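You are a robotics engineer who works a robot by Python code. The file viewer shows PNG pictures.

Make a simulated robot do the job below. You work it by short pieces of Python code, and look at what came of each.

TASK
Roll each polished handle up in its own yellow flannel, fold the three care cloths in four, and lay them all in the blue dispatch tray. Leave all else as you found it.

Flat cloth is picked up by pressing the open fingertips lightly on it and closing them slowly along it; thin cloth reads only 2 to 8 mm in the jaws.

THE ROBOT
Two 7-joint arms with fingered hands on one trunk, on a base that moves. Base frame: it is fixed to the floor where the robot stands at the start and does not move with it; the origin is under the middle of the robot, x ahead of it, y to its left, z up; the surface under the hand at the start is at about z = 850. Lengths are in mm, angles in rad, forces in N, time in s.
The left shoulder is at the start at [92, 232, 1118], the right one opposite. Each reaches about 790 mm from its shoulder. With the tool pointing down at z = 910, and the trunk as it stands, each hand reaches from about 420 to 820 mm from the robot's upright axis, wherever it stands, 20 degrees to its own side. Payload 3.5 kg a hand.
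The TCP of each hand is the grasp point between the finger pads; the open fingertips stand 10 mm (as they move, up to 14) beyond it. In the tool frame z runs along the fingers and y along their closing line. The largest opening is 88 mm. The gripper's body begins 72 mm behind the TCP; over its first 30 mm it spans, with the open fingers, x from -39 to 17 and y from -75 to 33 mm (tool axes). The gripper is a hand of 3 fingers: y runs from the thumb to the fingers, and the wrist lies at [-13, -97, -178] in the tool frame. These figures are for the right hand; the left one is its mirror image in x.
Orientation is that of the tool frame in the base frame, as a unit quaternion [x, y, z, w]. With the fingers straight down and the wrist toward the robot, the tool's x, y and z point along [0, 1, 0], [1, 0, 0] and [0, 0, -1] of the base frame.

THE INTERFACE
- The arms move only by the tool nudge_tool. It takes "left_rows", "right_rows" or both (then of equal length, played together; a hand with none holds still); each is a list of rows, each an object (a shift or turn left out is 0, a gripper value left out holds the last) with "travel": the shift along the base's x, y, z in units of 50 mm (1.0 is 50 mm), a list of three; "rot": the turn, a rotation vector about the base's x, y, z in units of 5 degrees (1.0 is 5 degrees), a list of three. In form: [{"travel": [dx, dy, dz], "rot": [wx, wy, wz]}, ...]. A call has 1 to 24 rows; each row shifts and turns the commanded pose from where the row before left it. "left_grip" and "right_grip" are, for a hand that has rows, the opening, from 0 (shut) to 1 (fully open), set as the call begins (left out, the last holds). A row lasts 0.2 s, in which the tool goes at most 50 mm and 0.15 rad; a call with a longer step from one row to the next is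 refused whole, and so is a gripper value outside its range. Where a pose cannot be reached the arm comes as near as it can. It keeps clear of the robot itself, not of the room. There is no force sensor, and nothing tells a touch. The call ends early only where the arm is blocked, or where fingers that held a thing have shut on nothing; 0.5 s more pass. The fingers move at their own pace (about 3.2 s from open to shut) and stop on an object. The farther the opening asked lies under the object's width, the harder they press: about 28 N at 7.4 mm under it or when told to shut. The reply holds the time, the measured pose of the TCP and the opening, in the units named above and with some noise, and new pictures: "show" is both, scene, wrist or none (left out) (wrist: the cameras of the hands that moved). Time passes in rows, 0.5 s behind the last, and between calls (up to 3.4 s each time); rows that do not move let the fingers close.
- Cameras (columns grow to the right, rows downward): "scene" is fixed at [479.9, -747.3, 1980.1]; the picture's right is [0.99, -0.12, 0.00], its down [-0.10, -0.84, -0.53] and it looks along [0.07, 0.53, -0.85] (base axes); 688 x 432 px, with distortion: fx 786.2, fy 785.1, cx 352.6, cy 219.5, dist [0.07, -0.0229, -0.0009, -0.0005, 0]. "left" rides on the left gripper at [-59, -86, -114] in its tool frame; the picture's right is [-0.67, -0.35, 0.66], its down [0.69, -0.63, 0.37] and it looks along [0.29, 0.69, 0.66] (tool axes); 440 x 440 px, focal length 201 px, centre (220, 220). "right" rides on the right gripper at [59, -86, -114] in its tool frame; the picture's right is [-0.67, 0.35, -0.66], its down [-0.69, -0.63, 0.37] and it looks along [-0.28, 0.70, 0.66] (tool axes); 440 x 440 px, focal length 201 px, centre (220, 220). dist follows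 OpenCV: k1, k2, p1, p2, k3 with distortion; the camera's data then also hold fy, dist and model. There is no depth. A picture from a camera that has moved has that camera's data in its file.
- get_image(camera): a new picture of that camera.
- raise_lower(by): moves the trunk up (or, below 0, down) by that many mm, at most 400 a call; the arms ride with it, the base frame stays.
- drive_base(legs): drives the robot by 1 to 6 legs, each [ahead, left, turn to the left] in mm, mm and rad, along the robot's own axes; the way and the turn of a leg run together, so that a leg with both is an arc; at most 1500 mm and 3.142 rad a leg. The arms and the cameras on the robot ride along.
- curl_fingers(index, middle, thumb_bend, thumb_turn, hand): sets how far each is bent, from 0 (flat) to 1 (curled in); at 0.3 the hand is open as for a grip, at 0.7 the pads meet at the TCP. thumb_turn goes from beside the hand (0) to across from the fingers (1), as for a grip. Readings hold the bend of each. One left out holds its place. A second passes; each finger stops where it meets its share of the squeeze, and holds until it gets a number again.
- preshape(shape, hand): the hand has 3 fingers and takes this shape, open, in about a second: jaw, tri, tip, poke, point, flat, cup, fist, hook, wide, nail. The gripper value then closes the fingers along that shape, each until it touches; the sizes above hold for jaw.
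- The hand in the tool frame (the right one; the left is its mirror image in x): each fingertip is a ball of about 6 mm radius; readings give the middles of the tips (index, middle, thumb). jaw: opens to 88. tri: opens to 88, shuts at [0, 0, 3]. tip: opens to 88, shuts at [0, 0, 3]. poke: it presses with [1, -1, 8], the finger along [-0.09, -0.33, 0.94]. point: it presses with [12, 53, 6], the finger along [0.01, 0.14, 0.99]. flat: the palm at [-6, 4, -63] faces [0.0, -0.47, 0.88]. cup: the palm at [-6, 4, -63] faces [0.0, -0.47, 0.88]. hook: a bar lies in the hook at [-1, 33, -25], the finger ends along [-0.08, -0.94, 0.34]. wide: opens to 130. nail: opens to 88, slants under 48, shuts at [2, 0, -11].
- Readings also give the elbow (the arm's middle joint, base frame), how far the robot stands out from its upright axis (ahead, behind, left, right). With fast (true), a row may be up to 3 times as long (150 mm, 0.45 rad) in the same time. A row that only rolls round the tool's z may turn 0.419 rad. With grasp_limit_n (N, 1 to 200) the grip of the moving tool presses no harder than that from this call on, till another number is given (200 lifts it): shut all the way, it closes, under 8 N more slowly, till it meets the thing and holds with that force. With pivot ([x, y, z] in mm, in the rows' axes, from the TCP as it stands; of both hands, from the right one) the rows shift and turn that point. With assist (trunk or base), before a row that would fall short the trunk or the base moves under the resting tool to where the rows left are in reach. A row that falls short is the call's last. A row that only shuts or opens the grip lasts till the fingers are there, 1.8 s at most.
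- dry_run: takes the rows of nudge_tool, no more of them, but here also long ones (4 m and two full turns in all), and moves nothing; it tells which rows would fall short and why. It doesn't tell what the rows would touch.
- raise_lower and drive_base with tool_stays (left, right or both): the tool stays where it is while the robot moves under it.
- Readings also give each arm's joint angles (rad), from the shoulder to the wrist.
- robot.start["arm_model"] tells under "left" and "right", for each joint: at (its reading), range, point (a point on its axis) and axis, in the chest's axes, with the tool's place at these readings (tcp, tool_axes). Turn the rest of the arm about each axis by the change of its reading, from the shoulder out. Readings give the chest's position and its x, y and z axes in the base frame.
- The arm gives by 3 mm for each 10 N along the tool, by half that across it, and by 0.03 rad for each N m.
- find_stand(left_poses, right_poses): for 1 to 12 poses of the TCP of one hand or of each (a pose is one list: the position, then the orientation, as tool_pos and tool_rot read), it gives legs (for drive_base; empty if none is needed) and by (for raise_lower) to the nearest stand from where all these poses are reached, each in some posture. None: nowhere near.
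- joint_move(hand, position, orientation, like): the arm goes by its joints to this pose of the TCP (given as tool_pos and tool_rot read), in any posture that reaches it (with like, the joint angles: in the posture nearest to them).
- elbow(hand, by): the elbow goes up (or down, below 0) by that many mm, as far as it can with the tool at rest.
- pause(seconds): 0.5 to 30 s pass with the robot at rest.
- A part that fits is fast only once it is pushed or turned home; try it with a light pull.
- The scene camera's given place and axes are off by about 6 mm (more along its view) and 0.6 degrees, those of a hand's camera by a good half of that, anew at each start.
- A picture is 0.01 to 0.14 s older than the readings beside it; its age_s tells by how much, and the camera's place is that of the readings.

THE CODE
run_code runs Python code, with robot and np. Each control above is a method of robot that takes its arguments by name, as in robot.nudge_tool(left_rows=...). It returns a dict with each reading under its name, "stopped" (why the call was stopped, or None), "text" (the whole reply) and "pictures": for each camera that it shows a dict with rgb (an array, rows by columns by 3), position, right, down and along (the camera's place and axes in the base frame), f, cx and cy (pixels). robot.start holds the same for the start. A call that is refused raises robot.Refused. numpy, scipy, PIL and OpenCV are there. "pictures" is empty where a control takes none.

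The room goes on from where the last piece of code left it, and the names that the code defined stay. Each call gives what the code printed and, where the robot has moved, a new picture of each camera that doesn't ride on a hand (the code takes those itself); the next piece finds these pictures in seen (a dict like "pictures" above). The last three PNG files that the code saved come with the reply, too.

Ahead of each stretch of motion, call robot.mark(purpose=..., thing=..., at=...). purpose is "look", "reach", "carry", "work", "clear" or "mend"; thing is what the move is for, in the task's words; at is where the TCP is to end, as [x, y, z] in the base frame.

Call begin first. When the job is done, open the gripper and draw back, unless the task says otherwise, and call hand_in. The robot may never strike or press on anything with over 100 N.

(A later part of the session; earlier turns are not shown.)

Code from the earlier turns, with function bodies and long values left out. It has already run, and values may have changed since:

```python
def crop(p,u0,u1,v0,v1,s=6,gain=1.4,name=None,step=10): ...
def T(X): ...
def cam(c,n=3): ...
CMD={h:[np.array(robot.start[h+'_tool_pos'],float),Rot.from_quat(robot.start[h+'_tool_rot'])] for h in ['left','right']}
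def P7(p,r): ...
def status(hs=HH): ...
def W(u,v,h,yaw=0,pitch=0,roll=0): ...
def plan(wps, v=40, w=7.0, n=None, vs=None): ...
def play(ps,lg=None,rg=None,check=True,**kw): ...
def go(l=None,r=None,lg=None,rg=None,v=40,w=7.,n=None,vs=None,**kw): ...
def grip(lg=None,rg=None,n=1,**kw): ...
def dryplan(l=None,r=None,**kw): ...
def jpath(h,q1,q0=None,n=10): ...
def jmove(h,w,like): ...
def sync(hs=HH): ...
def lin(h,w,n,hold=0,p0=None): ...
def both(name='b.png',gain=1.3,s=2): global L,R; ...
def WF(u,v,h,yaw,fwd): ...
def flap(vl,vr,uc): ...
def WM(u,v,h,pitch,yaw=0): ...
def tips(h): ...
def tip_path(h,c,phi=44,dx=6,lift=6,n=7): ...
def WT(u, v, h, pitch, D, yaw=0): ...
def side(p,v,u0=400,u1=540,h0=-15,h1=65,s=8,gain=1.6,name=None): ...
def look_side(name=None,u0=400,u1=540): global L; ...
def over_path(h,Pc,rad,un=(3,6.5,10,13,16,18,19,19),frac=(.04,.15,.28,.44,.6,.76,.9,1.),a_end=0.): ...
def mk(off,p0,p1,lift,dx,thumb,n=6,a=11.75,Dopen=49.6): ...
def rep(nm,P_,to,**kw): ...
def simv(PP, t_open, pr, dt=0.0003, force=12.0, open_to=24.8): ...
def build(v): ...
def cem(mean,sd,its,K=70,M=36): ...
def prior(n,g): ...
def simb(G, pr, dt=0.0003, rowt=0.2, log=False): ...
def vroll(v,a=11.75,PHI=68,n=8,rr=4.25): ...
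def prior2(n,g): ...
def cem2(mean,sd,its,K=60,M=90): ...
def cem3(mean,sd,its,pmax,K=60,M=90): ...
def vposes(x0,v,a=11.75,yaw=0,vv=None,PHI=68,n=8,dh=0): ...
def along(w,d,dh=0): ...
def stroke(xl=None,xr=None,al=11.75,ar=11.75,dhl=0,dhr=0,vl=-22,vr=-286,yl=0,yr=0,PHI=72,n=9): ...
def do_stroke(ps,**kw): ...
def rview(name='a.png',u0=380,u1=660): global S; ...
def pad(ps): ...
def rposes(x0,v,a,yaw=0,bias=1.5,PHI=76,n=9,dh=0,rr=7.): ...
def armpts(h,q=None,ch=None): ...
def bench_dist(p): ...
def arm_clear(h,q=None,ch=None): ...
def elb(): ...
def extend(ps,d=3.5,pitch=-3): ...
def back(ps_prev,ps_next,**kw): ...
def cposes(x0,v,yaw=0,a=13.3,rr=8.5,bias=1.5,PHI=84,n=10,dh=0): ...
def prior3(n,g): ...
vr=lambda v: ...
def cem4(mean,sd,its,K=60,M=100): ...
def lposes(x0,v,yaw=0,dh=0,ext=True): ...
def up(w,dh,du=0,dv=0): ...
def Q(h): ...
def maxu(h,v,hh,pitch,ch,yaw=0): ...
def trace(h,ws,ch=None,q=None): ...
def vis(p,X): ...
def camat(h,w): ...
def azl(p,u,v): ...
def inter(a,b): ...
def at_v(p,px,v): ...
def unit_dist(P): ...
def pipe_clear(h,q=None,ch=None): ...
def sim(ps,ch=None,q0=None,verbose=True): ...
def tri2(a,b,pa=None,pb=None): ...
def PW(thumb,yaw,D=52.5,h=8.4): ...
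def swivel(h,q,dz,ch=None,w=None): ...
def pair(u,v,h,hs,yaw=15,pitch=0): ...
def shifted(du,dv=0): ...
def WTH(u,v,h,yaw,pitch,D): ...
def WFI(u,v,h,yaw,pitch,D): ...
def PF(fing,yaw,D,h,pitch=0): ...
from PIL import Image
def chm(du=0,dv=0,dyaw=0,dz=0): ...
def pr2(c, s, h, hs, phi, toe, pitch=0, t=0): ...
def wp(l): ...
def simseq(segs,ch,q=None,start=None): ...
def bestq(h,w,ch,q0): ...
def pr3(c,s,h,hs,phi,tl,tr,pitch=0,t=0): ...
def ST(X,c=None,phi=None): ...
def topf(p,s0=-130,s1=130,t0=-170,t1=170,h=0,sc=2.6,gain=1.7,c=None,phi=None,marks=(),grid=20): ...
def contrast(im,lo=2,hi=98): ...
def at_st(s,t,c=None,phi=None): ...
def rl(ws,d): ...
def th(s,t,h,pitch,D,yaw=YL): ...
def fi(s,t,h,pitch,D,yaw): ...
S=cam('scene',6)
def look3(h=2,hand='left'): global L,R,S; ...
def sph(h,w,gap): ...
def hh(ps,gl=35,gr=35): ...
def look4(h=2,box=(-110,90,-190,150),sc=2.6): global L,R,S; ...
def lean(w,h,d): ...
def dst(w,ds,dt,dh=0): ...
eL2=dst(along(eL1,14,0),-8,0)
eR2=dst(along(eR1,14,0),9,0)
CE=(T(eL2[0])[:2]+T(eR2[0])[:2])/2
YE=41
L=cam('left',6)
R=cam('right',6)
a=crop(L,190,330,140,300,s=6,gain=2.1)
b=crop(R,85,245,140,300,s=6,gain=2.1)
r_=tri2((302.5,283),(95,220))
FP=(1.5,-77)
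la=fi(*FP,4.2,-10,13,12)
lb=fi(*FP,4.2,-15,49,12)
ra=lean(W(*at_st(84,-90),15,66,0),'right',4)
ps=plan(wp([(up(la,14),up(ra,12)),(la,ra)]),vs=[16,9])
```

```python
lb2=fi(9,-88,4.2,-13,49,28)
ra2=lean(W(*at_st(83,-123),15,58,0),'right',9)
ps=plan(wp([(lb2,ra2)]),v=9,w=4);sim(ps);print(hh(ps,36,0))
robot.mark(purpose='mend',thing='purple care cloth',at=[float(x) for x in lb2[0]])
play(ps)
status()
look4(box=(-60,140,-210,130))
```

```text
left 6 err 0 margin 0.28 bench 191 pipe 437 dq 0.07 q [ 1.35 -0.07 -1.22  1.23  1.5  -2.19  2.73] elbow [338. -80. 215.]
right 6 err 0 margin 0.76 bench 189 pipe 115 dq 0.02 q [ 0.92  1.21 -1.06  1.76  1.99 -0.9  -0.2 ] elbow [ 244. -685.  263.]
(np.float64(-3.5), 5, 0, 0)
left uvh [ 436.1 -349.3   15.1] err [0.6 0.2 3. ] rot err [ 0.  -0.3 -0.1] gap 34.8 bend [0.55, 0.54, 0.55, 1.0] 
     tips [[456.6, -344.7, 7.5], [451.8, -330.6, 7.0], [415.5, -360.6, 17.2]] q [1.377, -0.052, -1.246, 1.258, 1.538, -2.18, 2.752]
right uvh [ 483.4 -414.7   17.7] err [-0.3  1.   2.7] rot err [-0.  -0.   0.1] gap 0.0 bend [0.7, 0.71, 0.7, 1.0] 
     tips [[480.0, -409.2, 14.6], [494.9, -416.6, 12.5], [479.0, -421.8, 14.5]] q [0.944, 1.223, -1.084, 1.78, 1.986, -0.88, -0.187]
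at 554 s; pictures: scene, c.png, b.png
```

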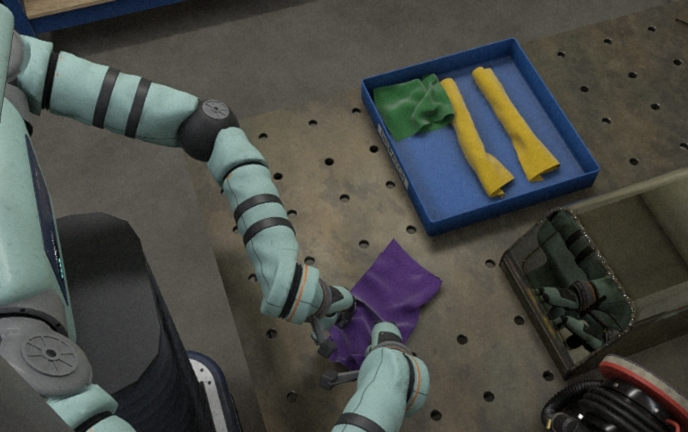

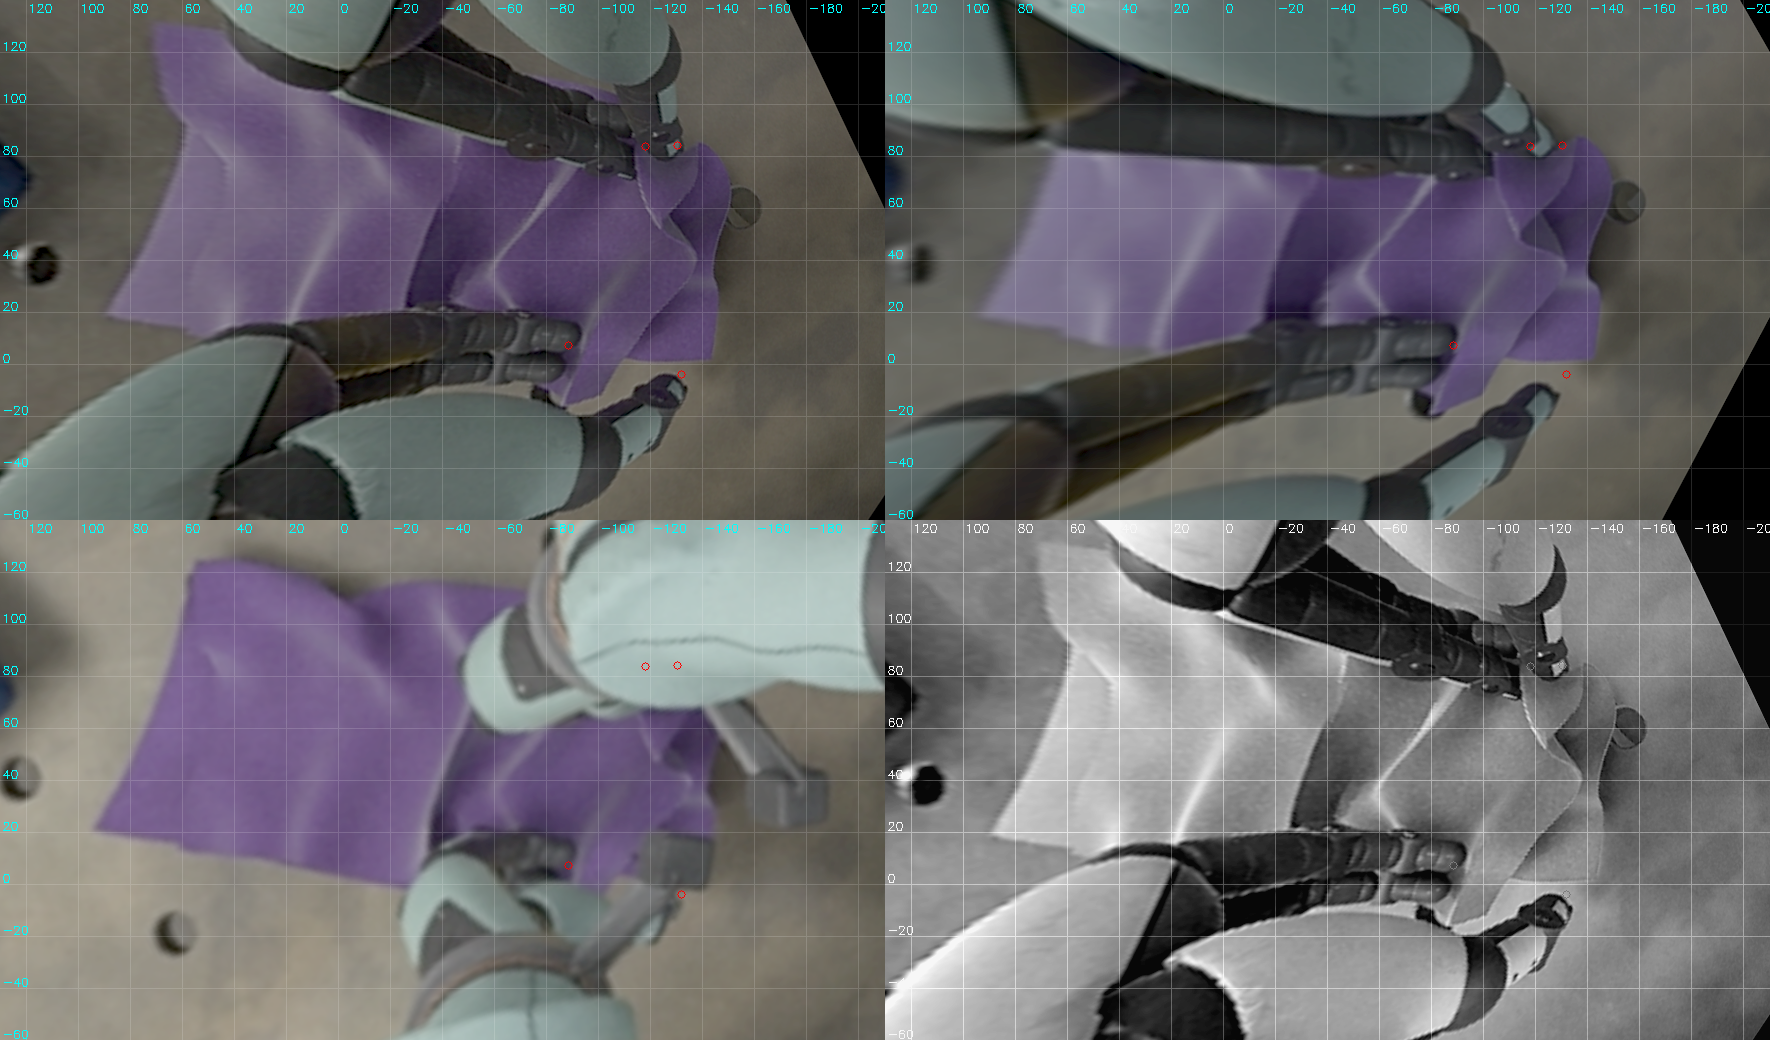

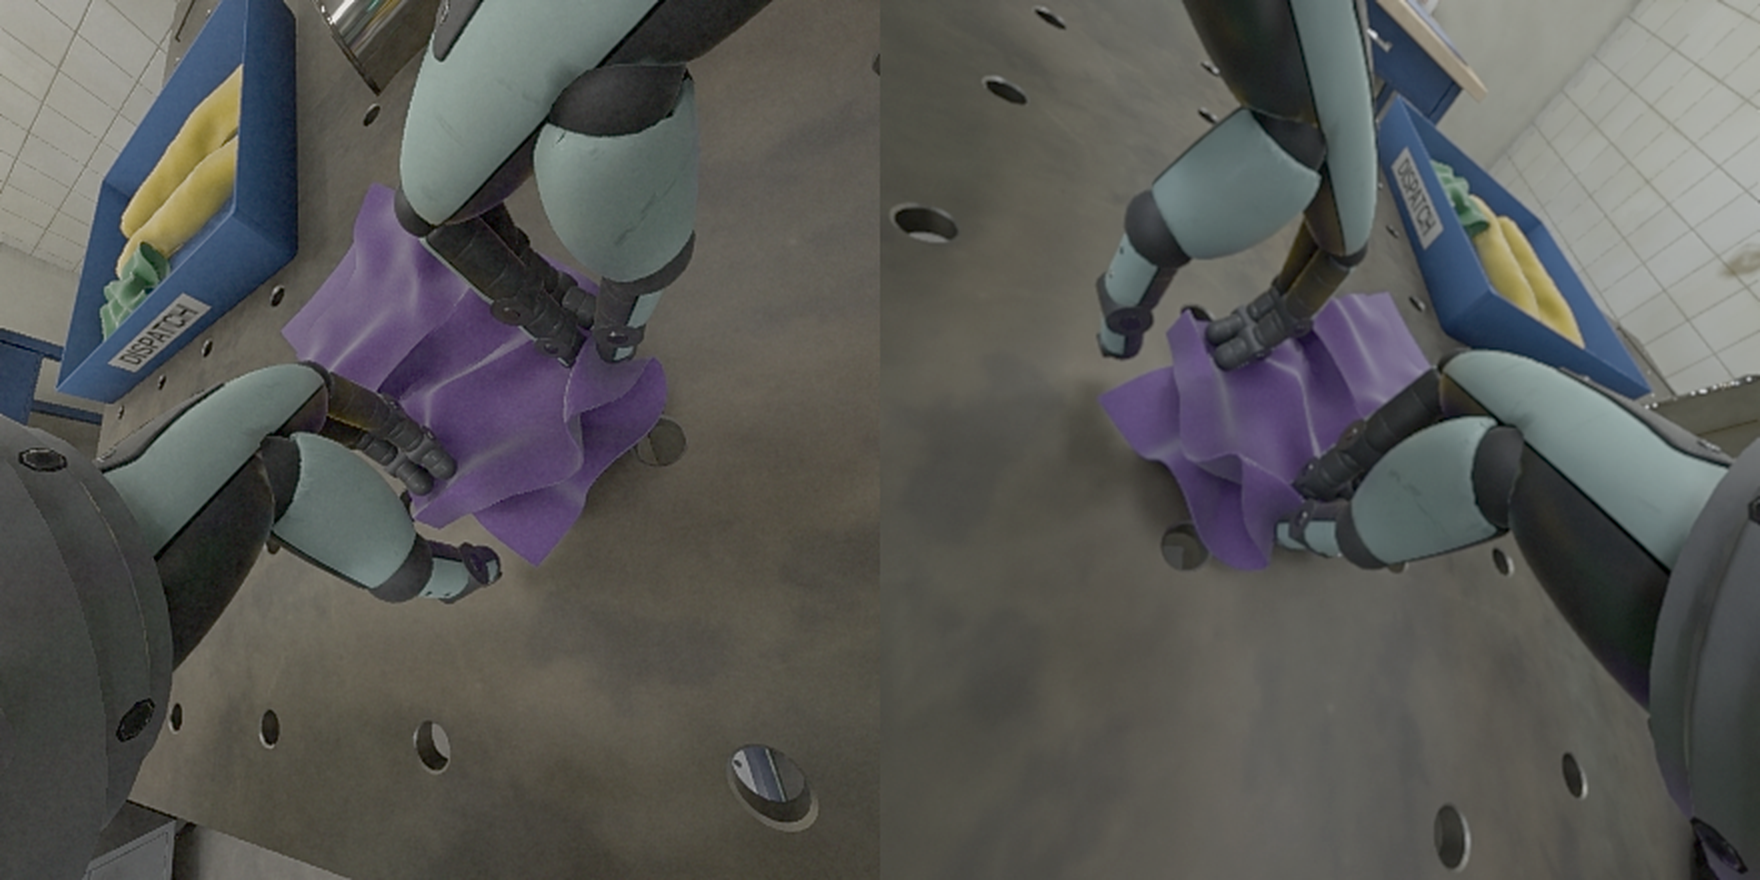

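```python
hl=W(*at_st(22,55),62,-62);hr=W(*at_st(0,-92),62,-14)
robot.mark(purpose='mend',thing='purple care cloth',at=[float(x) for x in hr[0]])
a0=(up(along(tuple(CMD['left']),6),22),dst(along(tuple(CMD['right']),4),4,0,6))
print(hh(plan(wp([a0]),n=4),36,30))
play({'left':lin('left',a0[0],3),'right':lin('right',a0[1],3)},rg=32,lg=32,grasp_limit_n=200)
a=[(W(*at_st(-15,-45),60,5),W(*at_st(84,-122),52,50)),(W(*at_st(0,20),66,-35),W(*at_st(45,-110),64,15)),(hl,hr)]
ps=plan(wp(a),v=36,w=8);sim(ps);print(hh(ps))
```

```text
(np.float64(-2.4), 0, 0, 0)
left 14 err 0 margin 0.27 bench 231 pipe 450 dq 0.27 q [ 1.35  0.51 -1.18  1.35  1.6  -1.04  0.28] elbow [373.  84. 257.]
right 14 err 0 margin 0.24 bench 202 pipe 104 dq 0.28 q [ 1.16  0.9  -1.22  2.25  1.35 -2.11  2.49] elbow [ 320. -609.  251.]
(np.float64(7.6), 0, 0, 0)
at 555 s; pictures: scene
```

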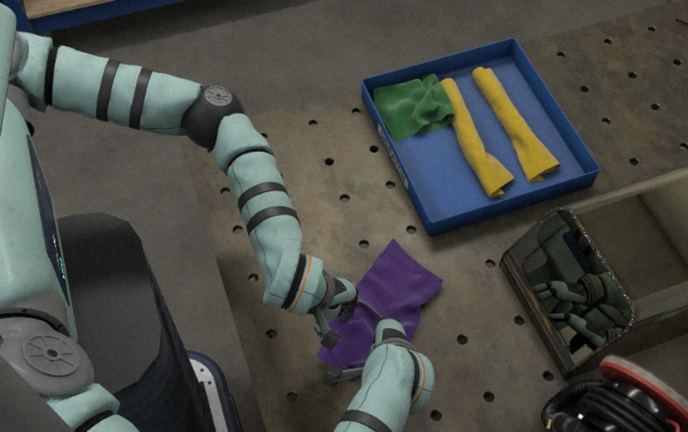

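```python
play(ps)
status()
look4(box=(-60,140,-210,130),h=4)
```

```text
left uvh [ 567.4 -246.9   62.1] err [ 0.9 -0.3  0.1] rot err [-0.1 -0.1  0.1] gap 30.6 bend [0.56, 0.55, 0.57, 1.0] 
     tips [[573.1, -267.9, 58.7], [586.0, -262.5, 59.0], [556.9, -226.7, 59.0]] q [1.33, 0.503, -1.141, 1.365, 1.573, -1.07, 0.295]
right uvh [ 448.  -334.1   64.6] err [1.1 1.  2.6] rot err [0.1 0.1 0.4] gap 31.6 bend [0.56, 0.55, 0.56, 1.0] 
     tips [[470.7, -334.5, 61.9], [467.9, -347.8, 61.3], [426.2, -329.0, 61.6]] q [1.185, 0.913, -1.241, 2.267, 1.354, -2.094, 2.498]
at 559 s; pictures: scene, c.png, b.png
```

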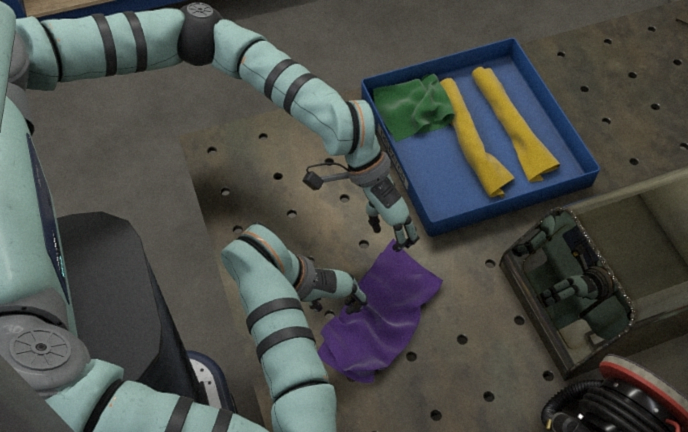

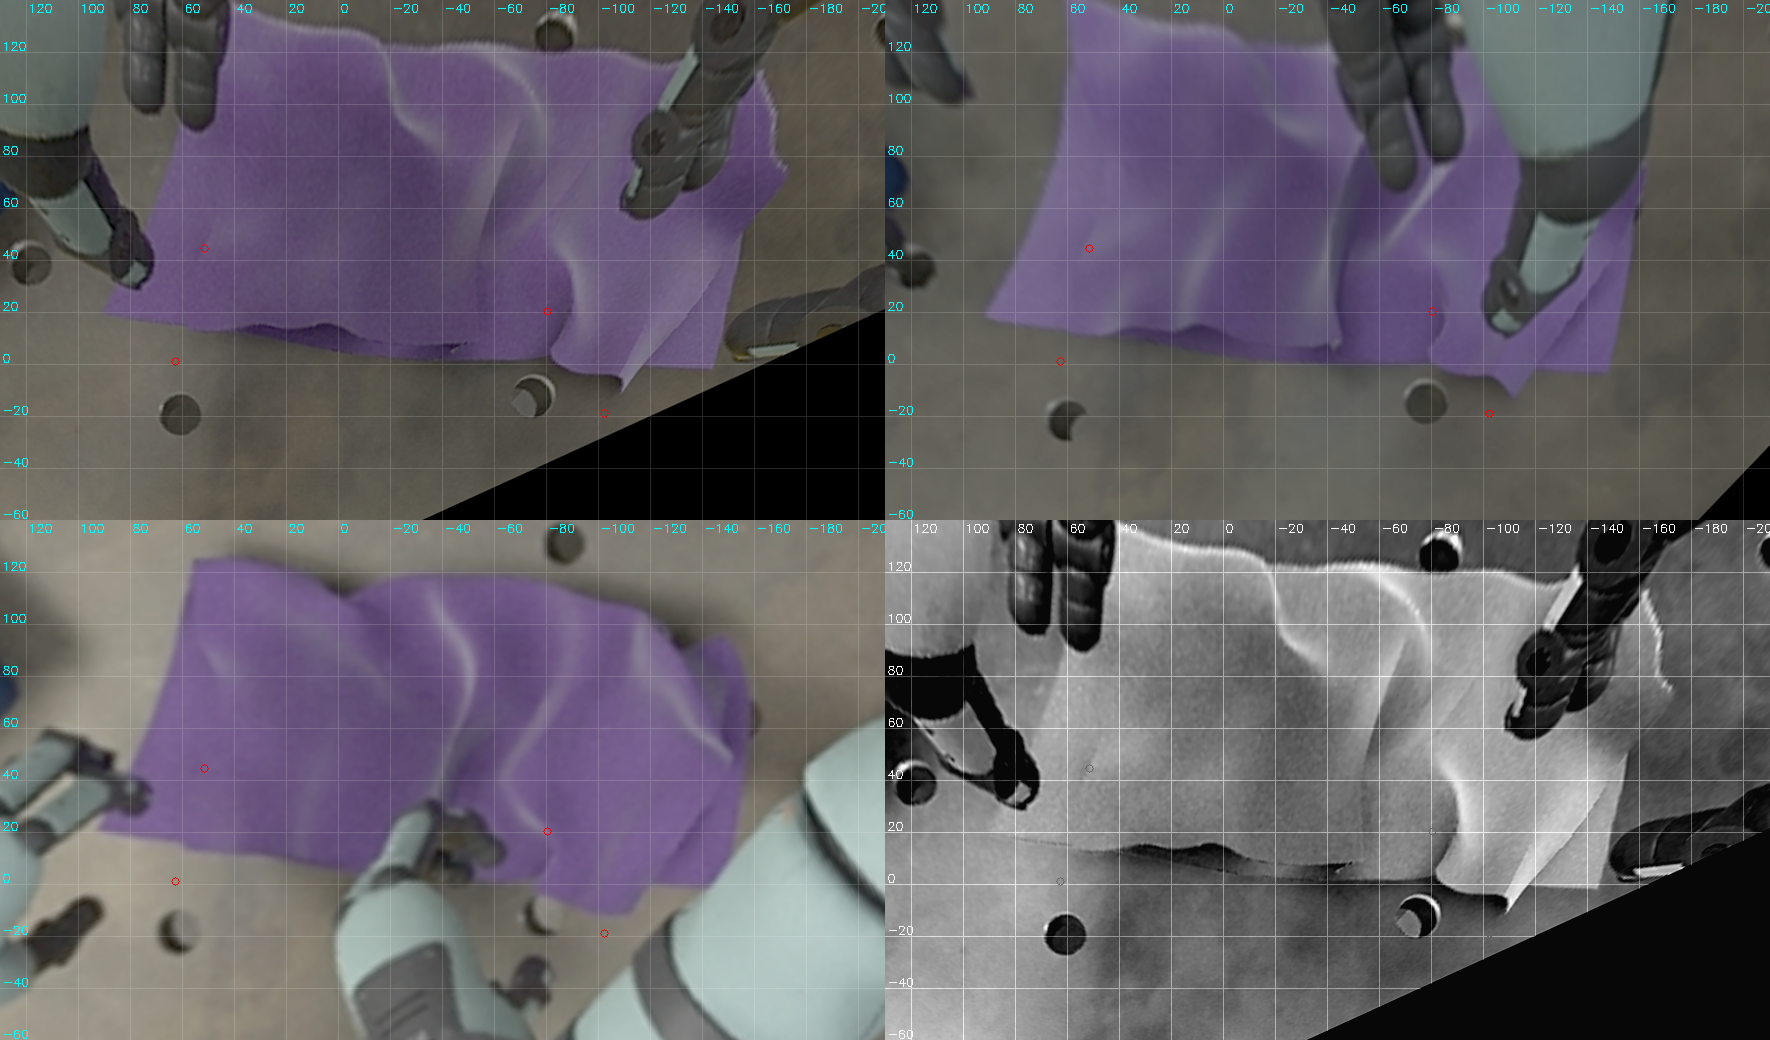

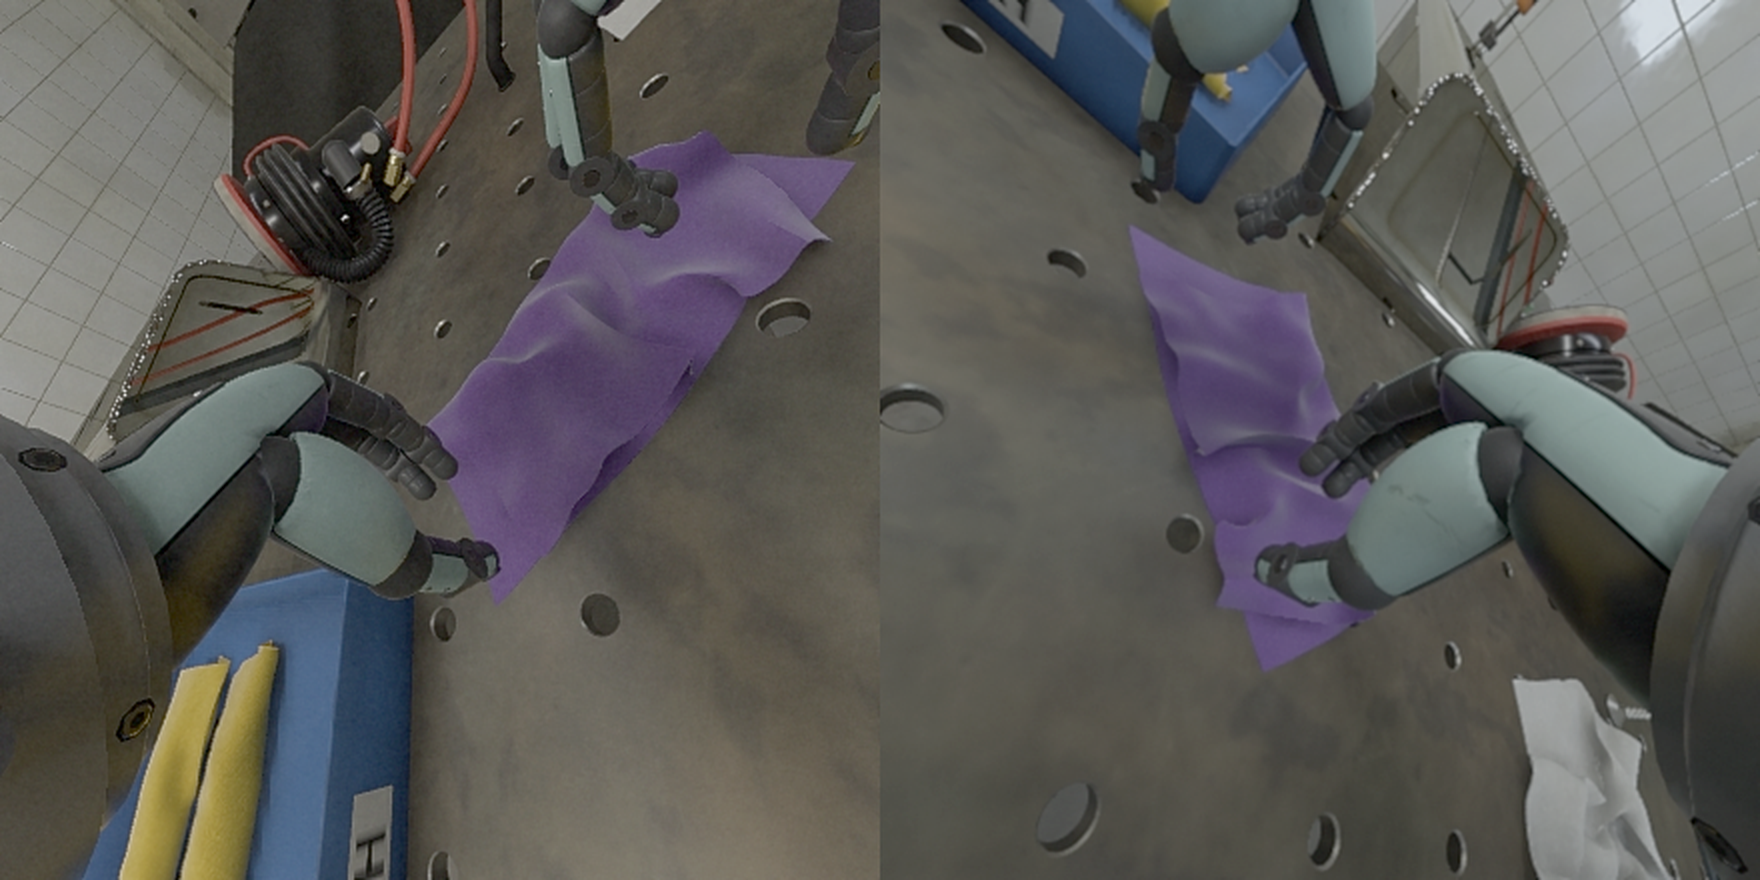

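```python
a=topf(L,s0=-20,s1=100,t0=-10,t1=110,h=3,sc=7,gain=1.5,grid=10);b=topf(R,s0=-20,s1=100,t0=-10,t1=110,h=3,sc=7,gain=1.5,grid=10)
Image.fromarray(np.hstack([contrast(a,5,95),contrast(b,5,95)])).save('a.png')
a=topf(L,s0=-30,s1=90,t0=-170,t1=-50,h=4,sc=7,gain=1.5,grid=10);b=topf(R,s0=-30,s1=90,t0=-170,t1=-50,h=4,sc=7,gain=1.5,grid=10)
Image.fromarray(np.hstack([contrast(a,5,95),contrast(b,5,95)])).save('b.png')
r_=tri2((415.5,120),(168.5,303));print(ST(r_[0]),r_[1])
```

```text
[  -8.6 -114.    -2.9] 0.1
at 559 s; pictures: a.png, b.png
```

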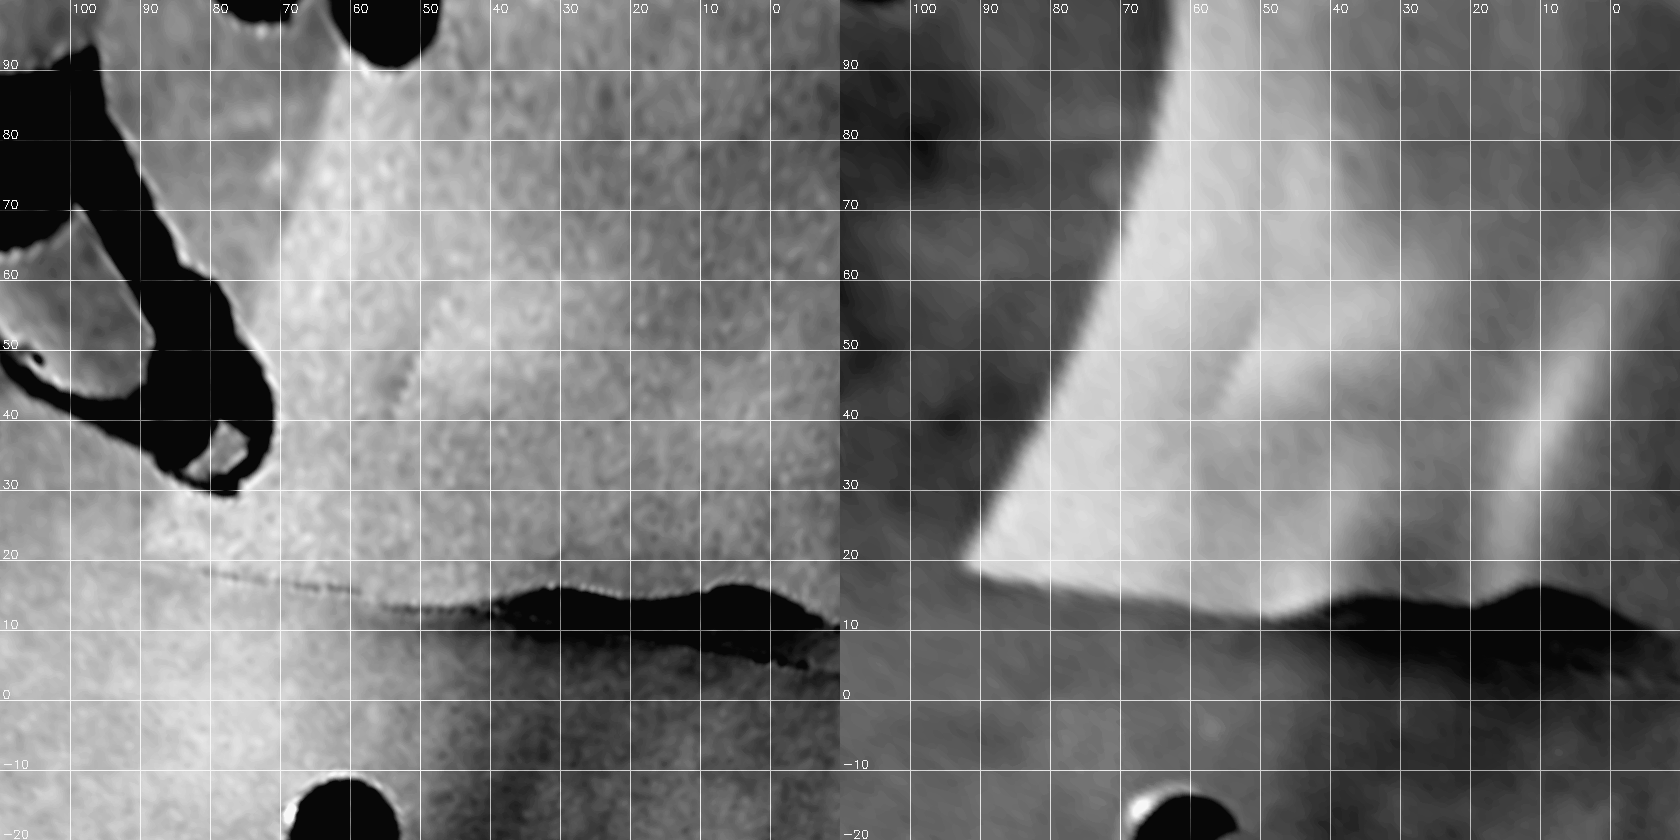

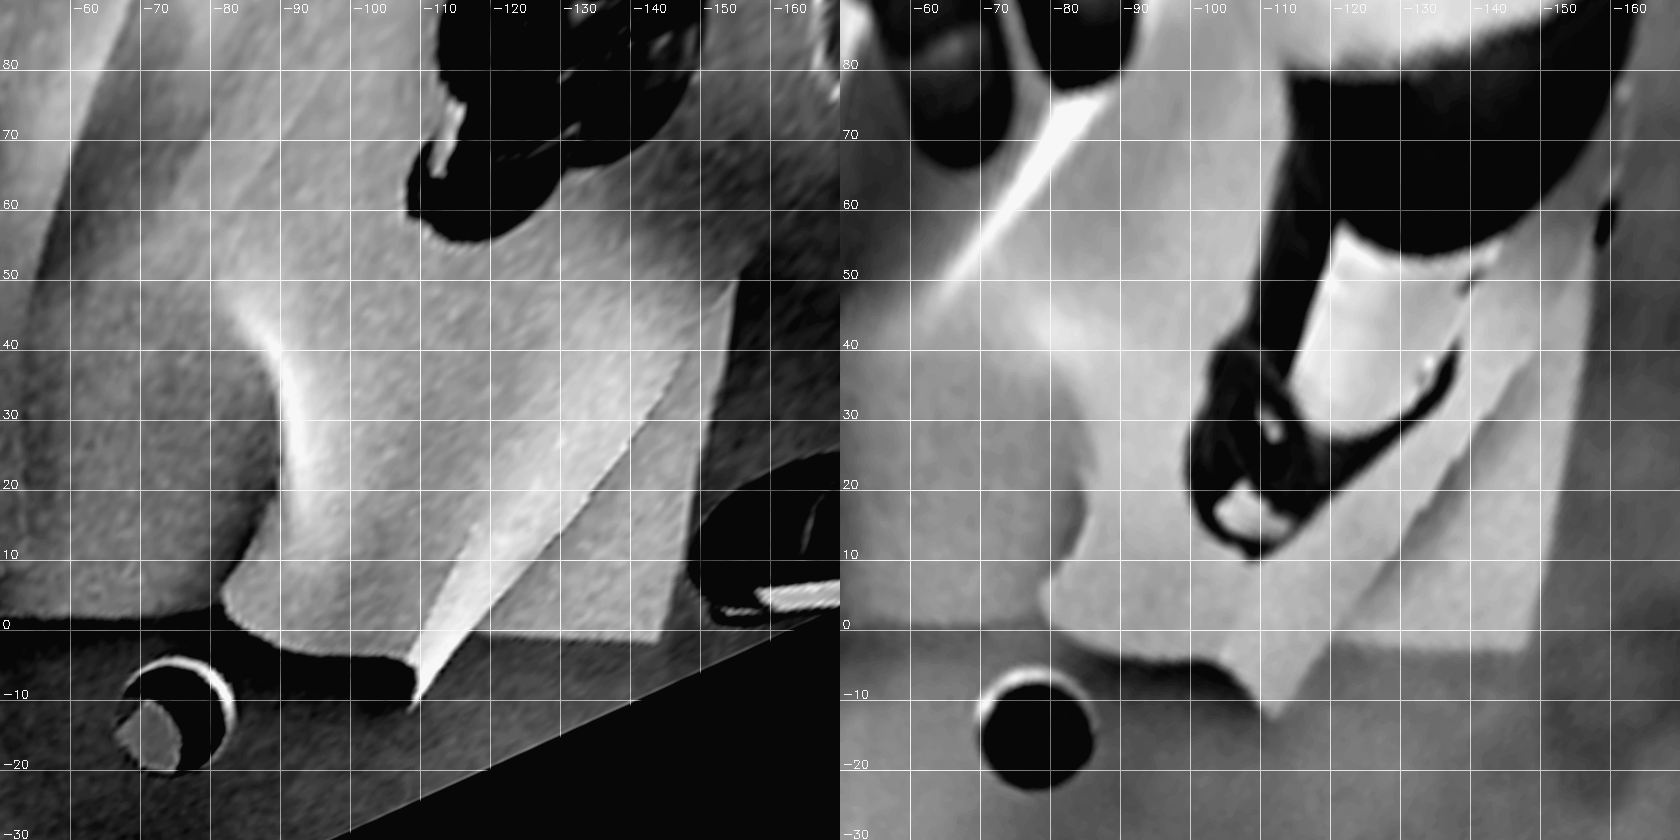

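```python
pl=PW(at_st(21,48.5),-61,D=45,h=7.8)
rp=WTH(*at_st(-1,-108),3.5,-22,14,45)
ps=plan(wp([(up(pl,18),up(rp,18)),(pl,rp)]),vs=[24,9]);sim(ps);print(hh(ps))
robot.mark(purpose='reach',thing='purple care cloth',at=[float(x) for x in pl[0]])
play(ps)
status()
play({'left':lin('left',along(pl,8),6,2)},lg=0,grasp_limit_n=15)
l2=W(*at_st(-28,92),34,-48,-8)
ps=plan({'left':[up(CMD['left'],16,-6,8),l2]},vs=[12,22]);sim(ps)
robot.mark(purpose='work',thing='purple care cloth',at=[float(x) for x in l2[0]])
play(ps)
status()
look4(box=(-70,130,-210,130),h=4)
```

```text
left 6 err 0 margin 0.76 bench 186 pipe 626 dq 0.06 q [ 1.27  0.36 -1.16  1.17  1.49 -0.98  0.2 ] elbow [365.  49. 221.]
right 6 err 0 margin 0.21 bench 160 pipe 193 dq 0.14 q [ 0.98  0.8  -1.33  2.2   1.01 -2.31  2.72] elbow [ 300. -598.  194.]
(np.float64(69.2), 0, 0, 0)
left uvh [ 572.1 -271.3   10.4] err [ 0.1 -1.1  2.6] rot err [-0.   0.1 -0.2] gap 30.8 bend [0.56, 0.55, 0.57, 1.0] 
     tips [[578.1, -292.2, 7.0], [590.9, -286.6, 7.2], [561.4, -251.2, 7.4]] q [1.285, 0.367, -1.162, 1.187, 1.499, -0.983, 0.216]
right uvh [ 454.4 -352.8   15.6] err [-0.2  0.8  4.2] rot err [0.2 0.2 0.4] gap 31.7 bend [0.56, 0.55, 0.56, 1.0] 
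     tips [[476.8, -356.4, 18.2], [472.4, -370.7, 18.2], [435.2, -345.1, 9.5]] q [1.054, 0.822, -1.384, 2.217, 1.065, -2.311, 2.78]
left 7 err 0 margin 0.75 bench 192 pipe 624 dq 0.11 q [ 1.3   0.6  -1.2   1.46  1.5  -1.19  0.63] elbow [363. 116. 250.]
left uvh [ 558.4 -186.1   33.3] err [ 1.2 -1.  -0.7] rot err [ 0.  -0.1 -0. ] gap 0.0 bend [0.7, 0.72, 0.7, 1.0] 
     tips [[556.3, -191.6, 28.9], [564.1, -177.8, 30.1], [554.4, -181.2, 31.1]] q [1.318, 0.613, -1.23, 1.471, 1.497, -1.166, 0.639]
right uvh [ 455.2 -352.4   16.1] err [0.6 1.2 4.7] rot err [0.3 0.2 0.2] gap 31.8 bend [0.56, 0.55, 0.56, 1.0] 
     tips [[477.6, -356.1, 18.7], [473.1, -370.3, 18.7], [435.0, -344.4, 8.1]] q [1.052, 0.822, -1.386, 2.215, 1.059, -2.307, 2.779]
at 565 s; pictures: scene, c.png, b.png
```

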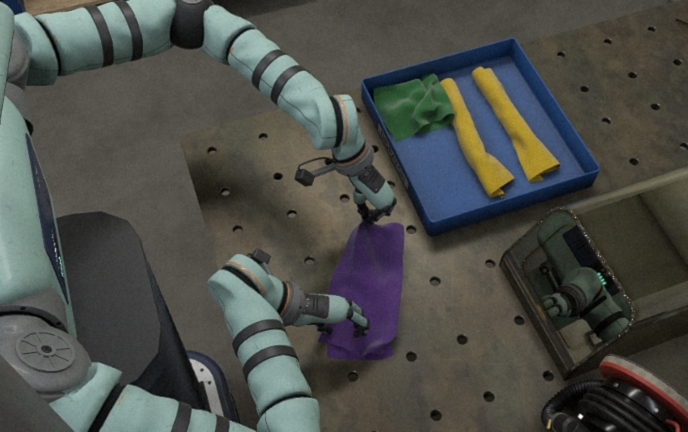

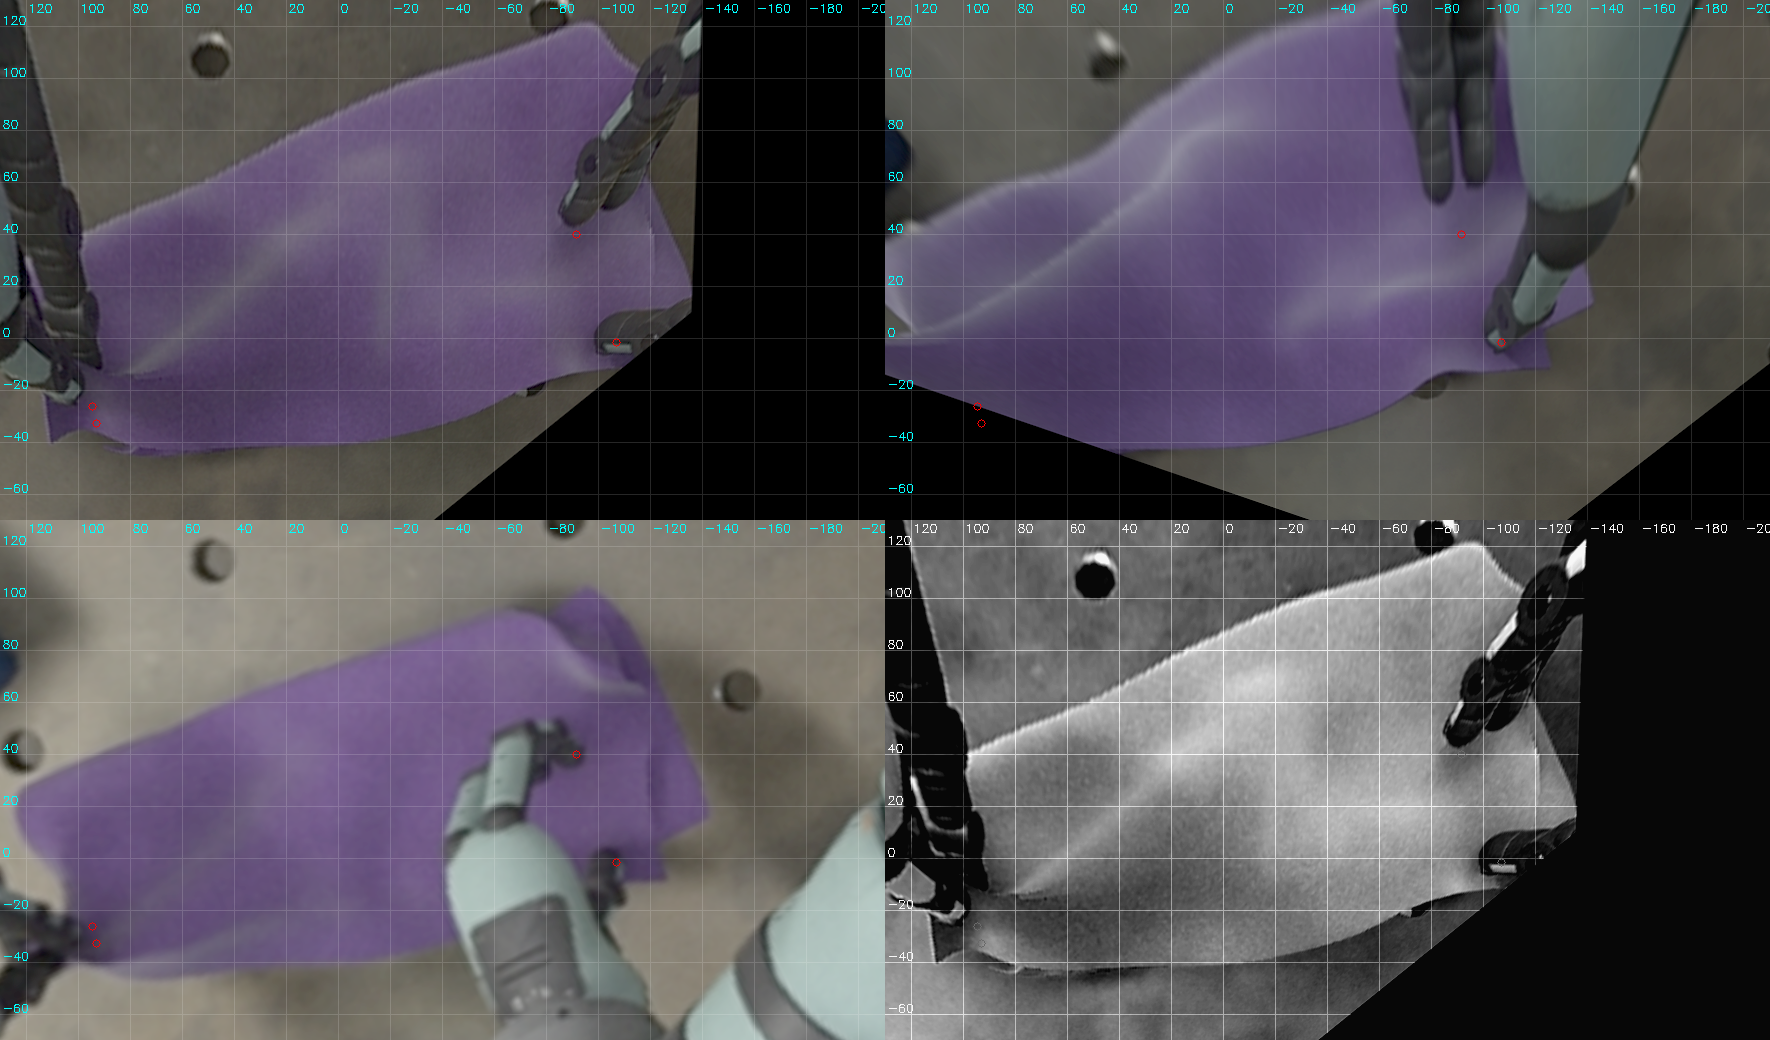

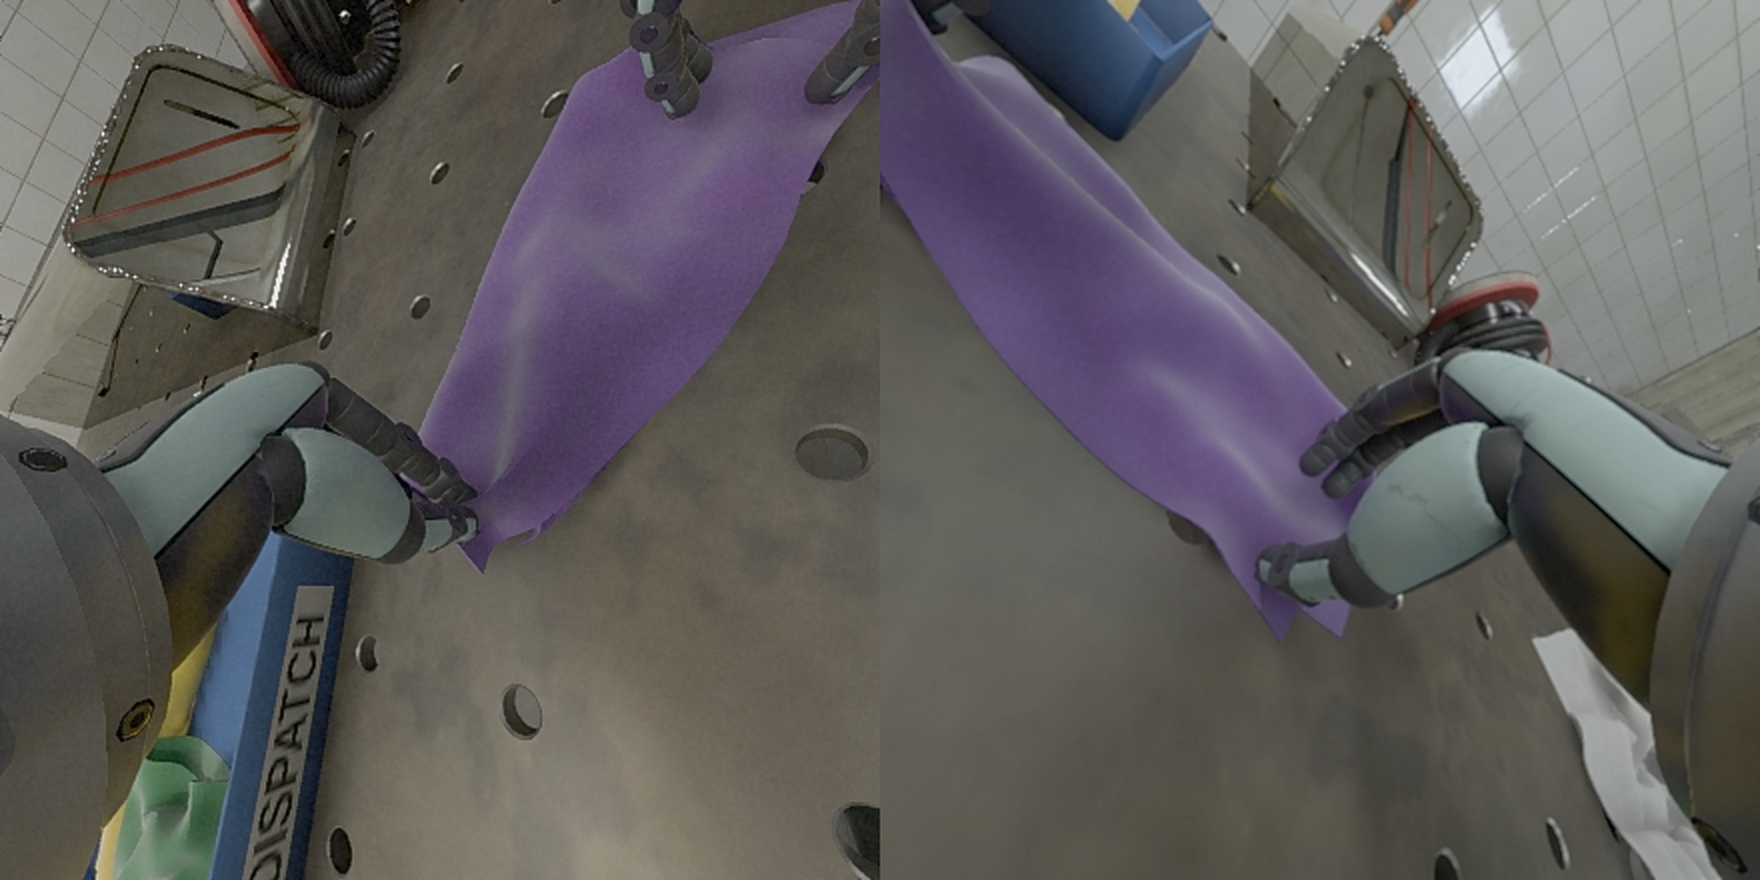

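```python
crop(S,335,425,185,275,s=11,gain=1.8,name='a.png')
a=crop(L,190,310,210,310,s=8,gain=1.9);b=crop(R,0,100,0,100,s=8,gain=1.9)
Image.fromarray(np.hstack([a,b])).save('b.png')
```

```text
at 565 s; pictures: a.png, b.png
```

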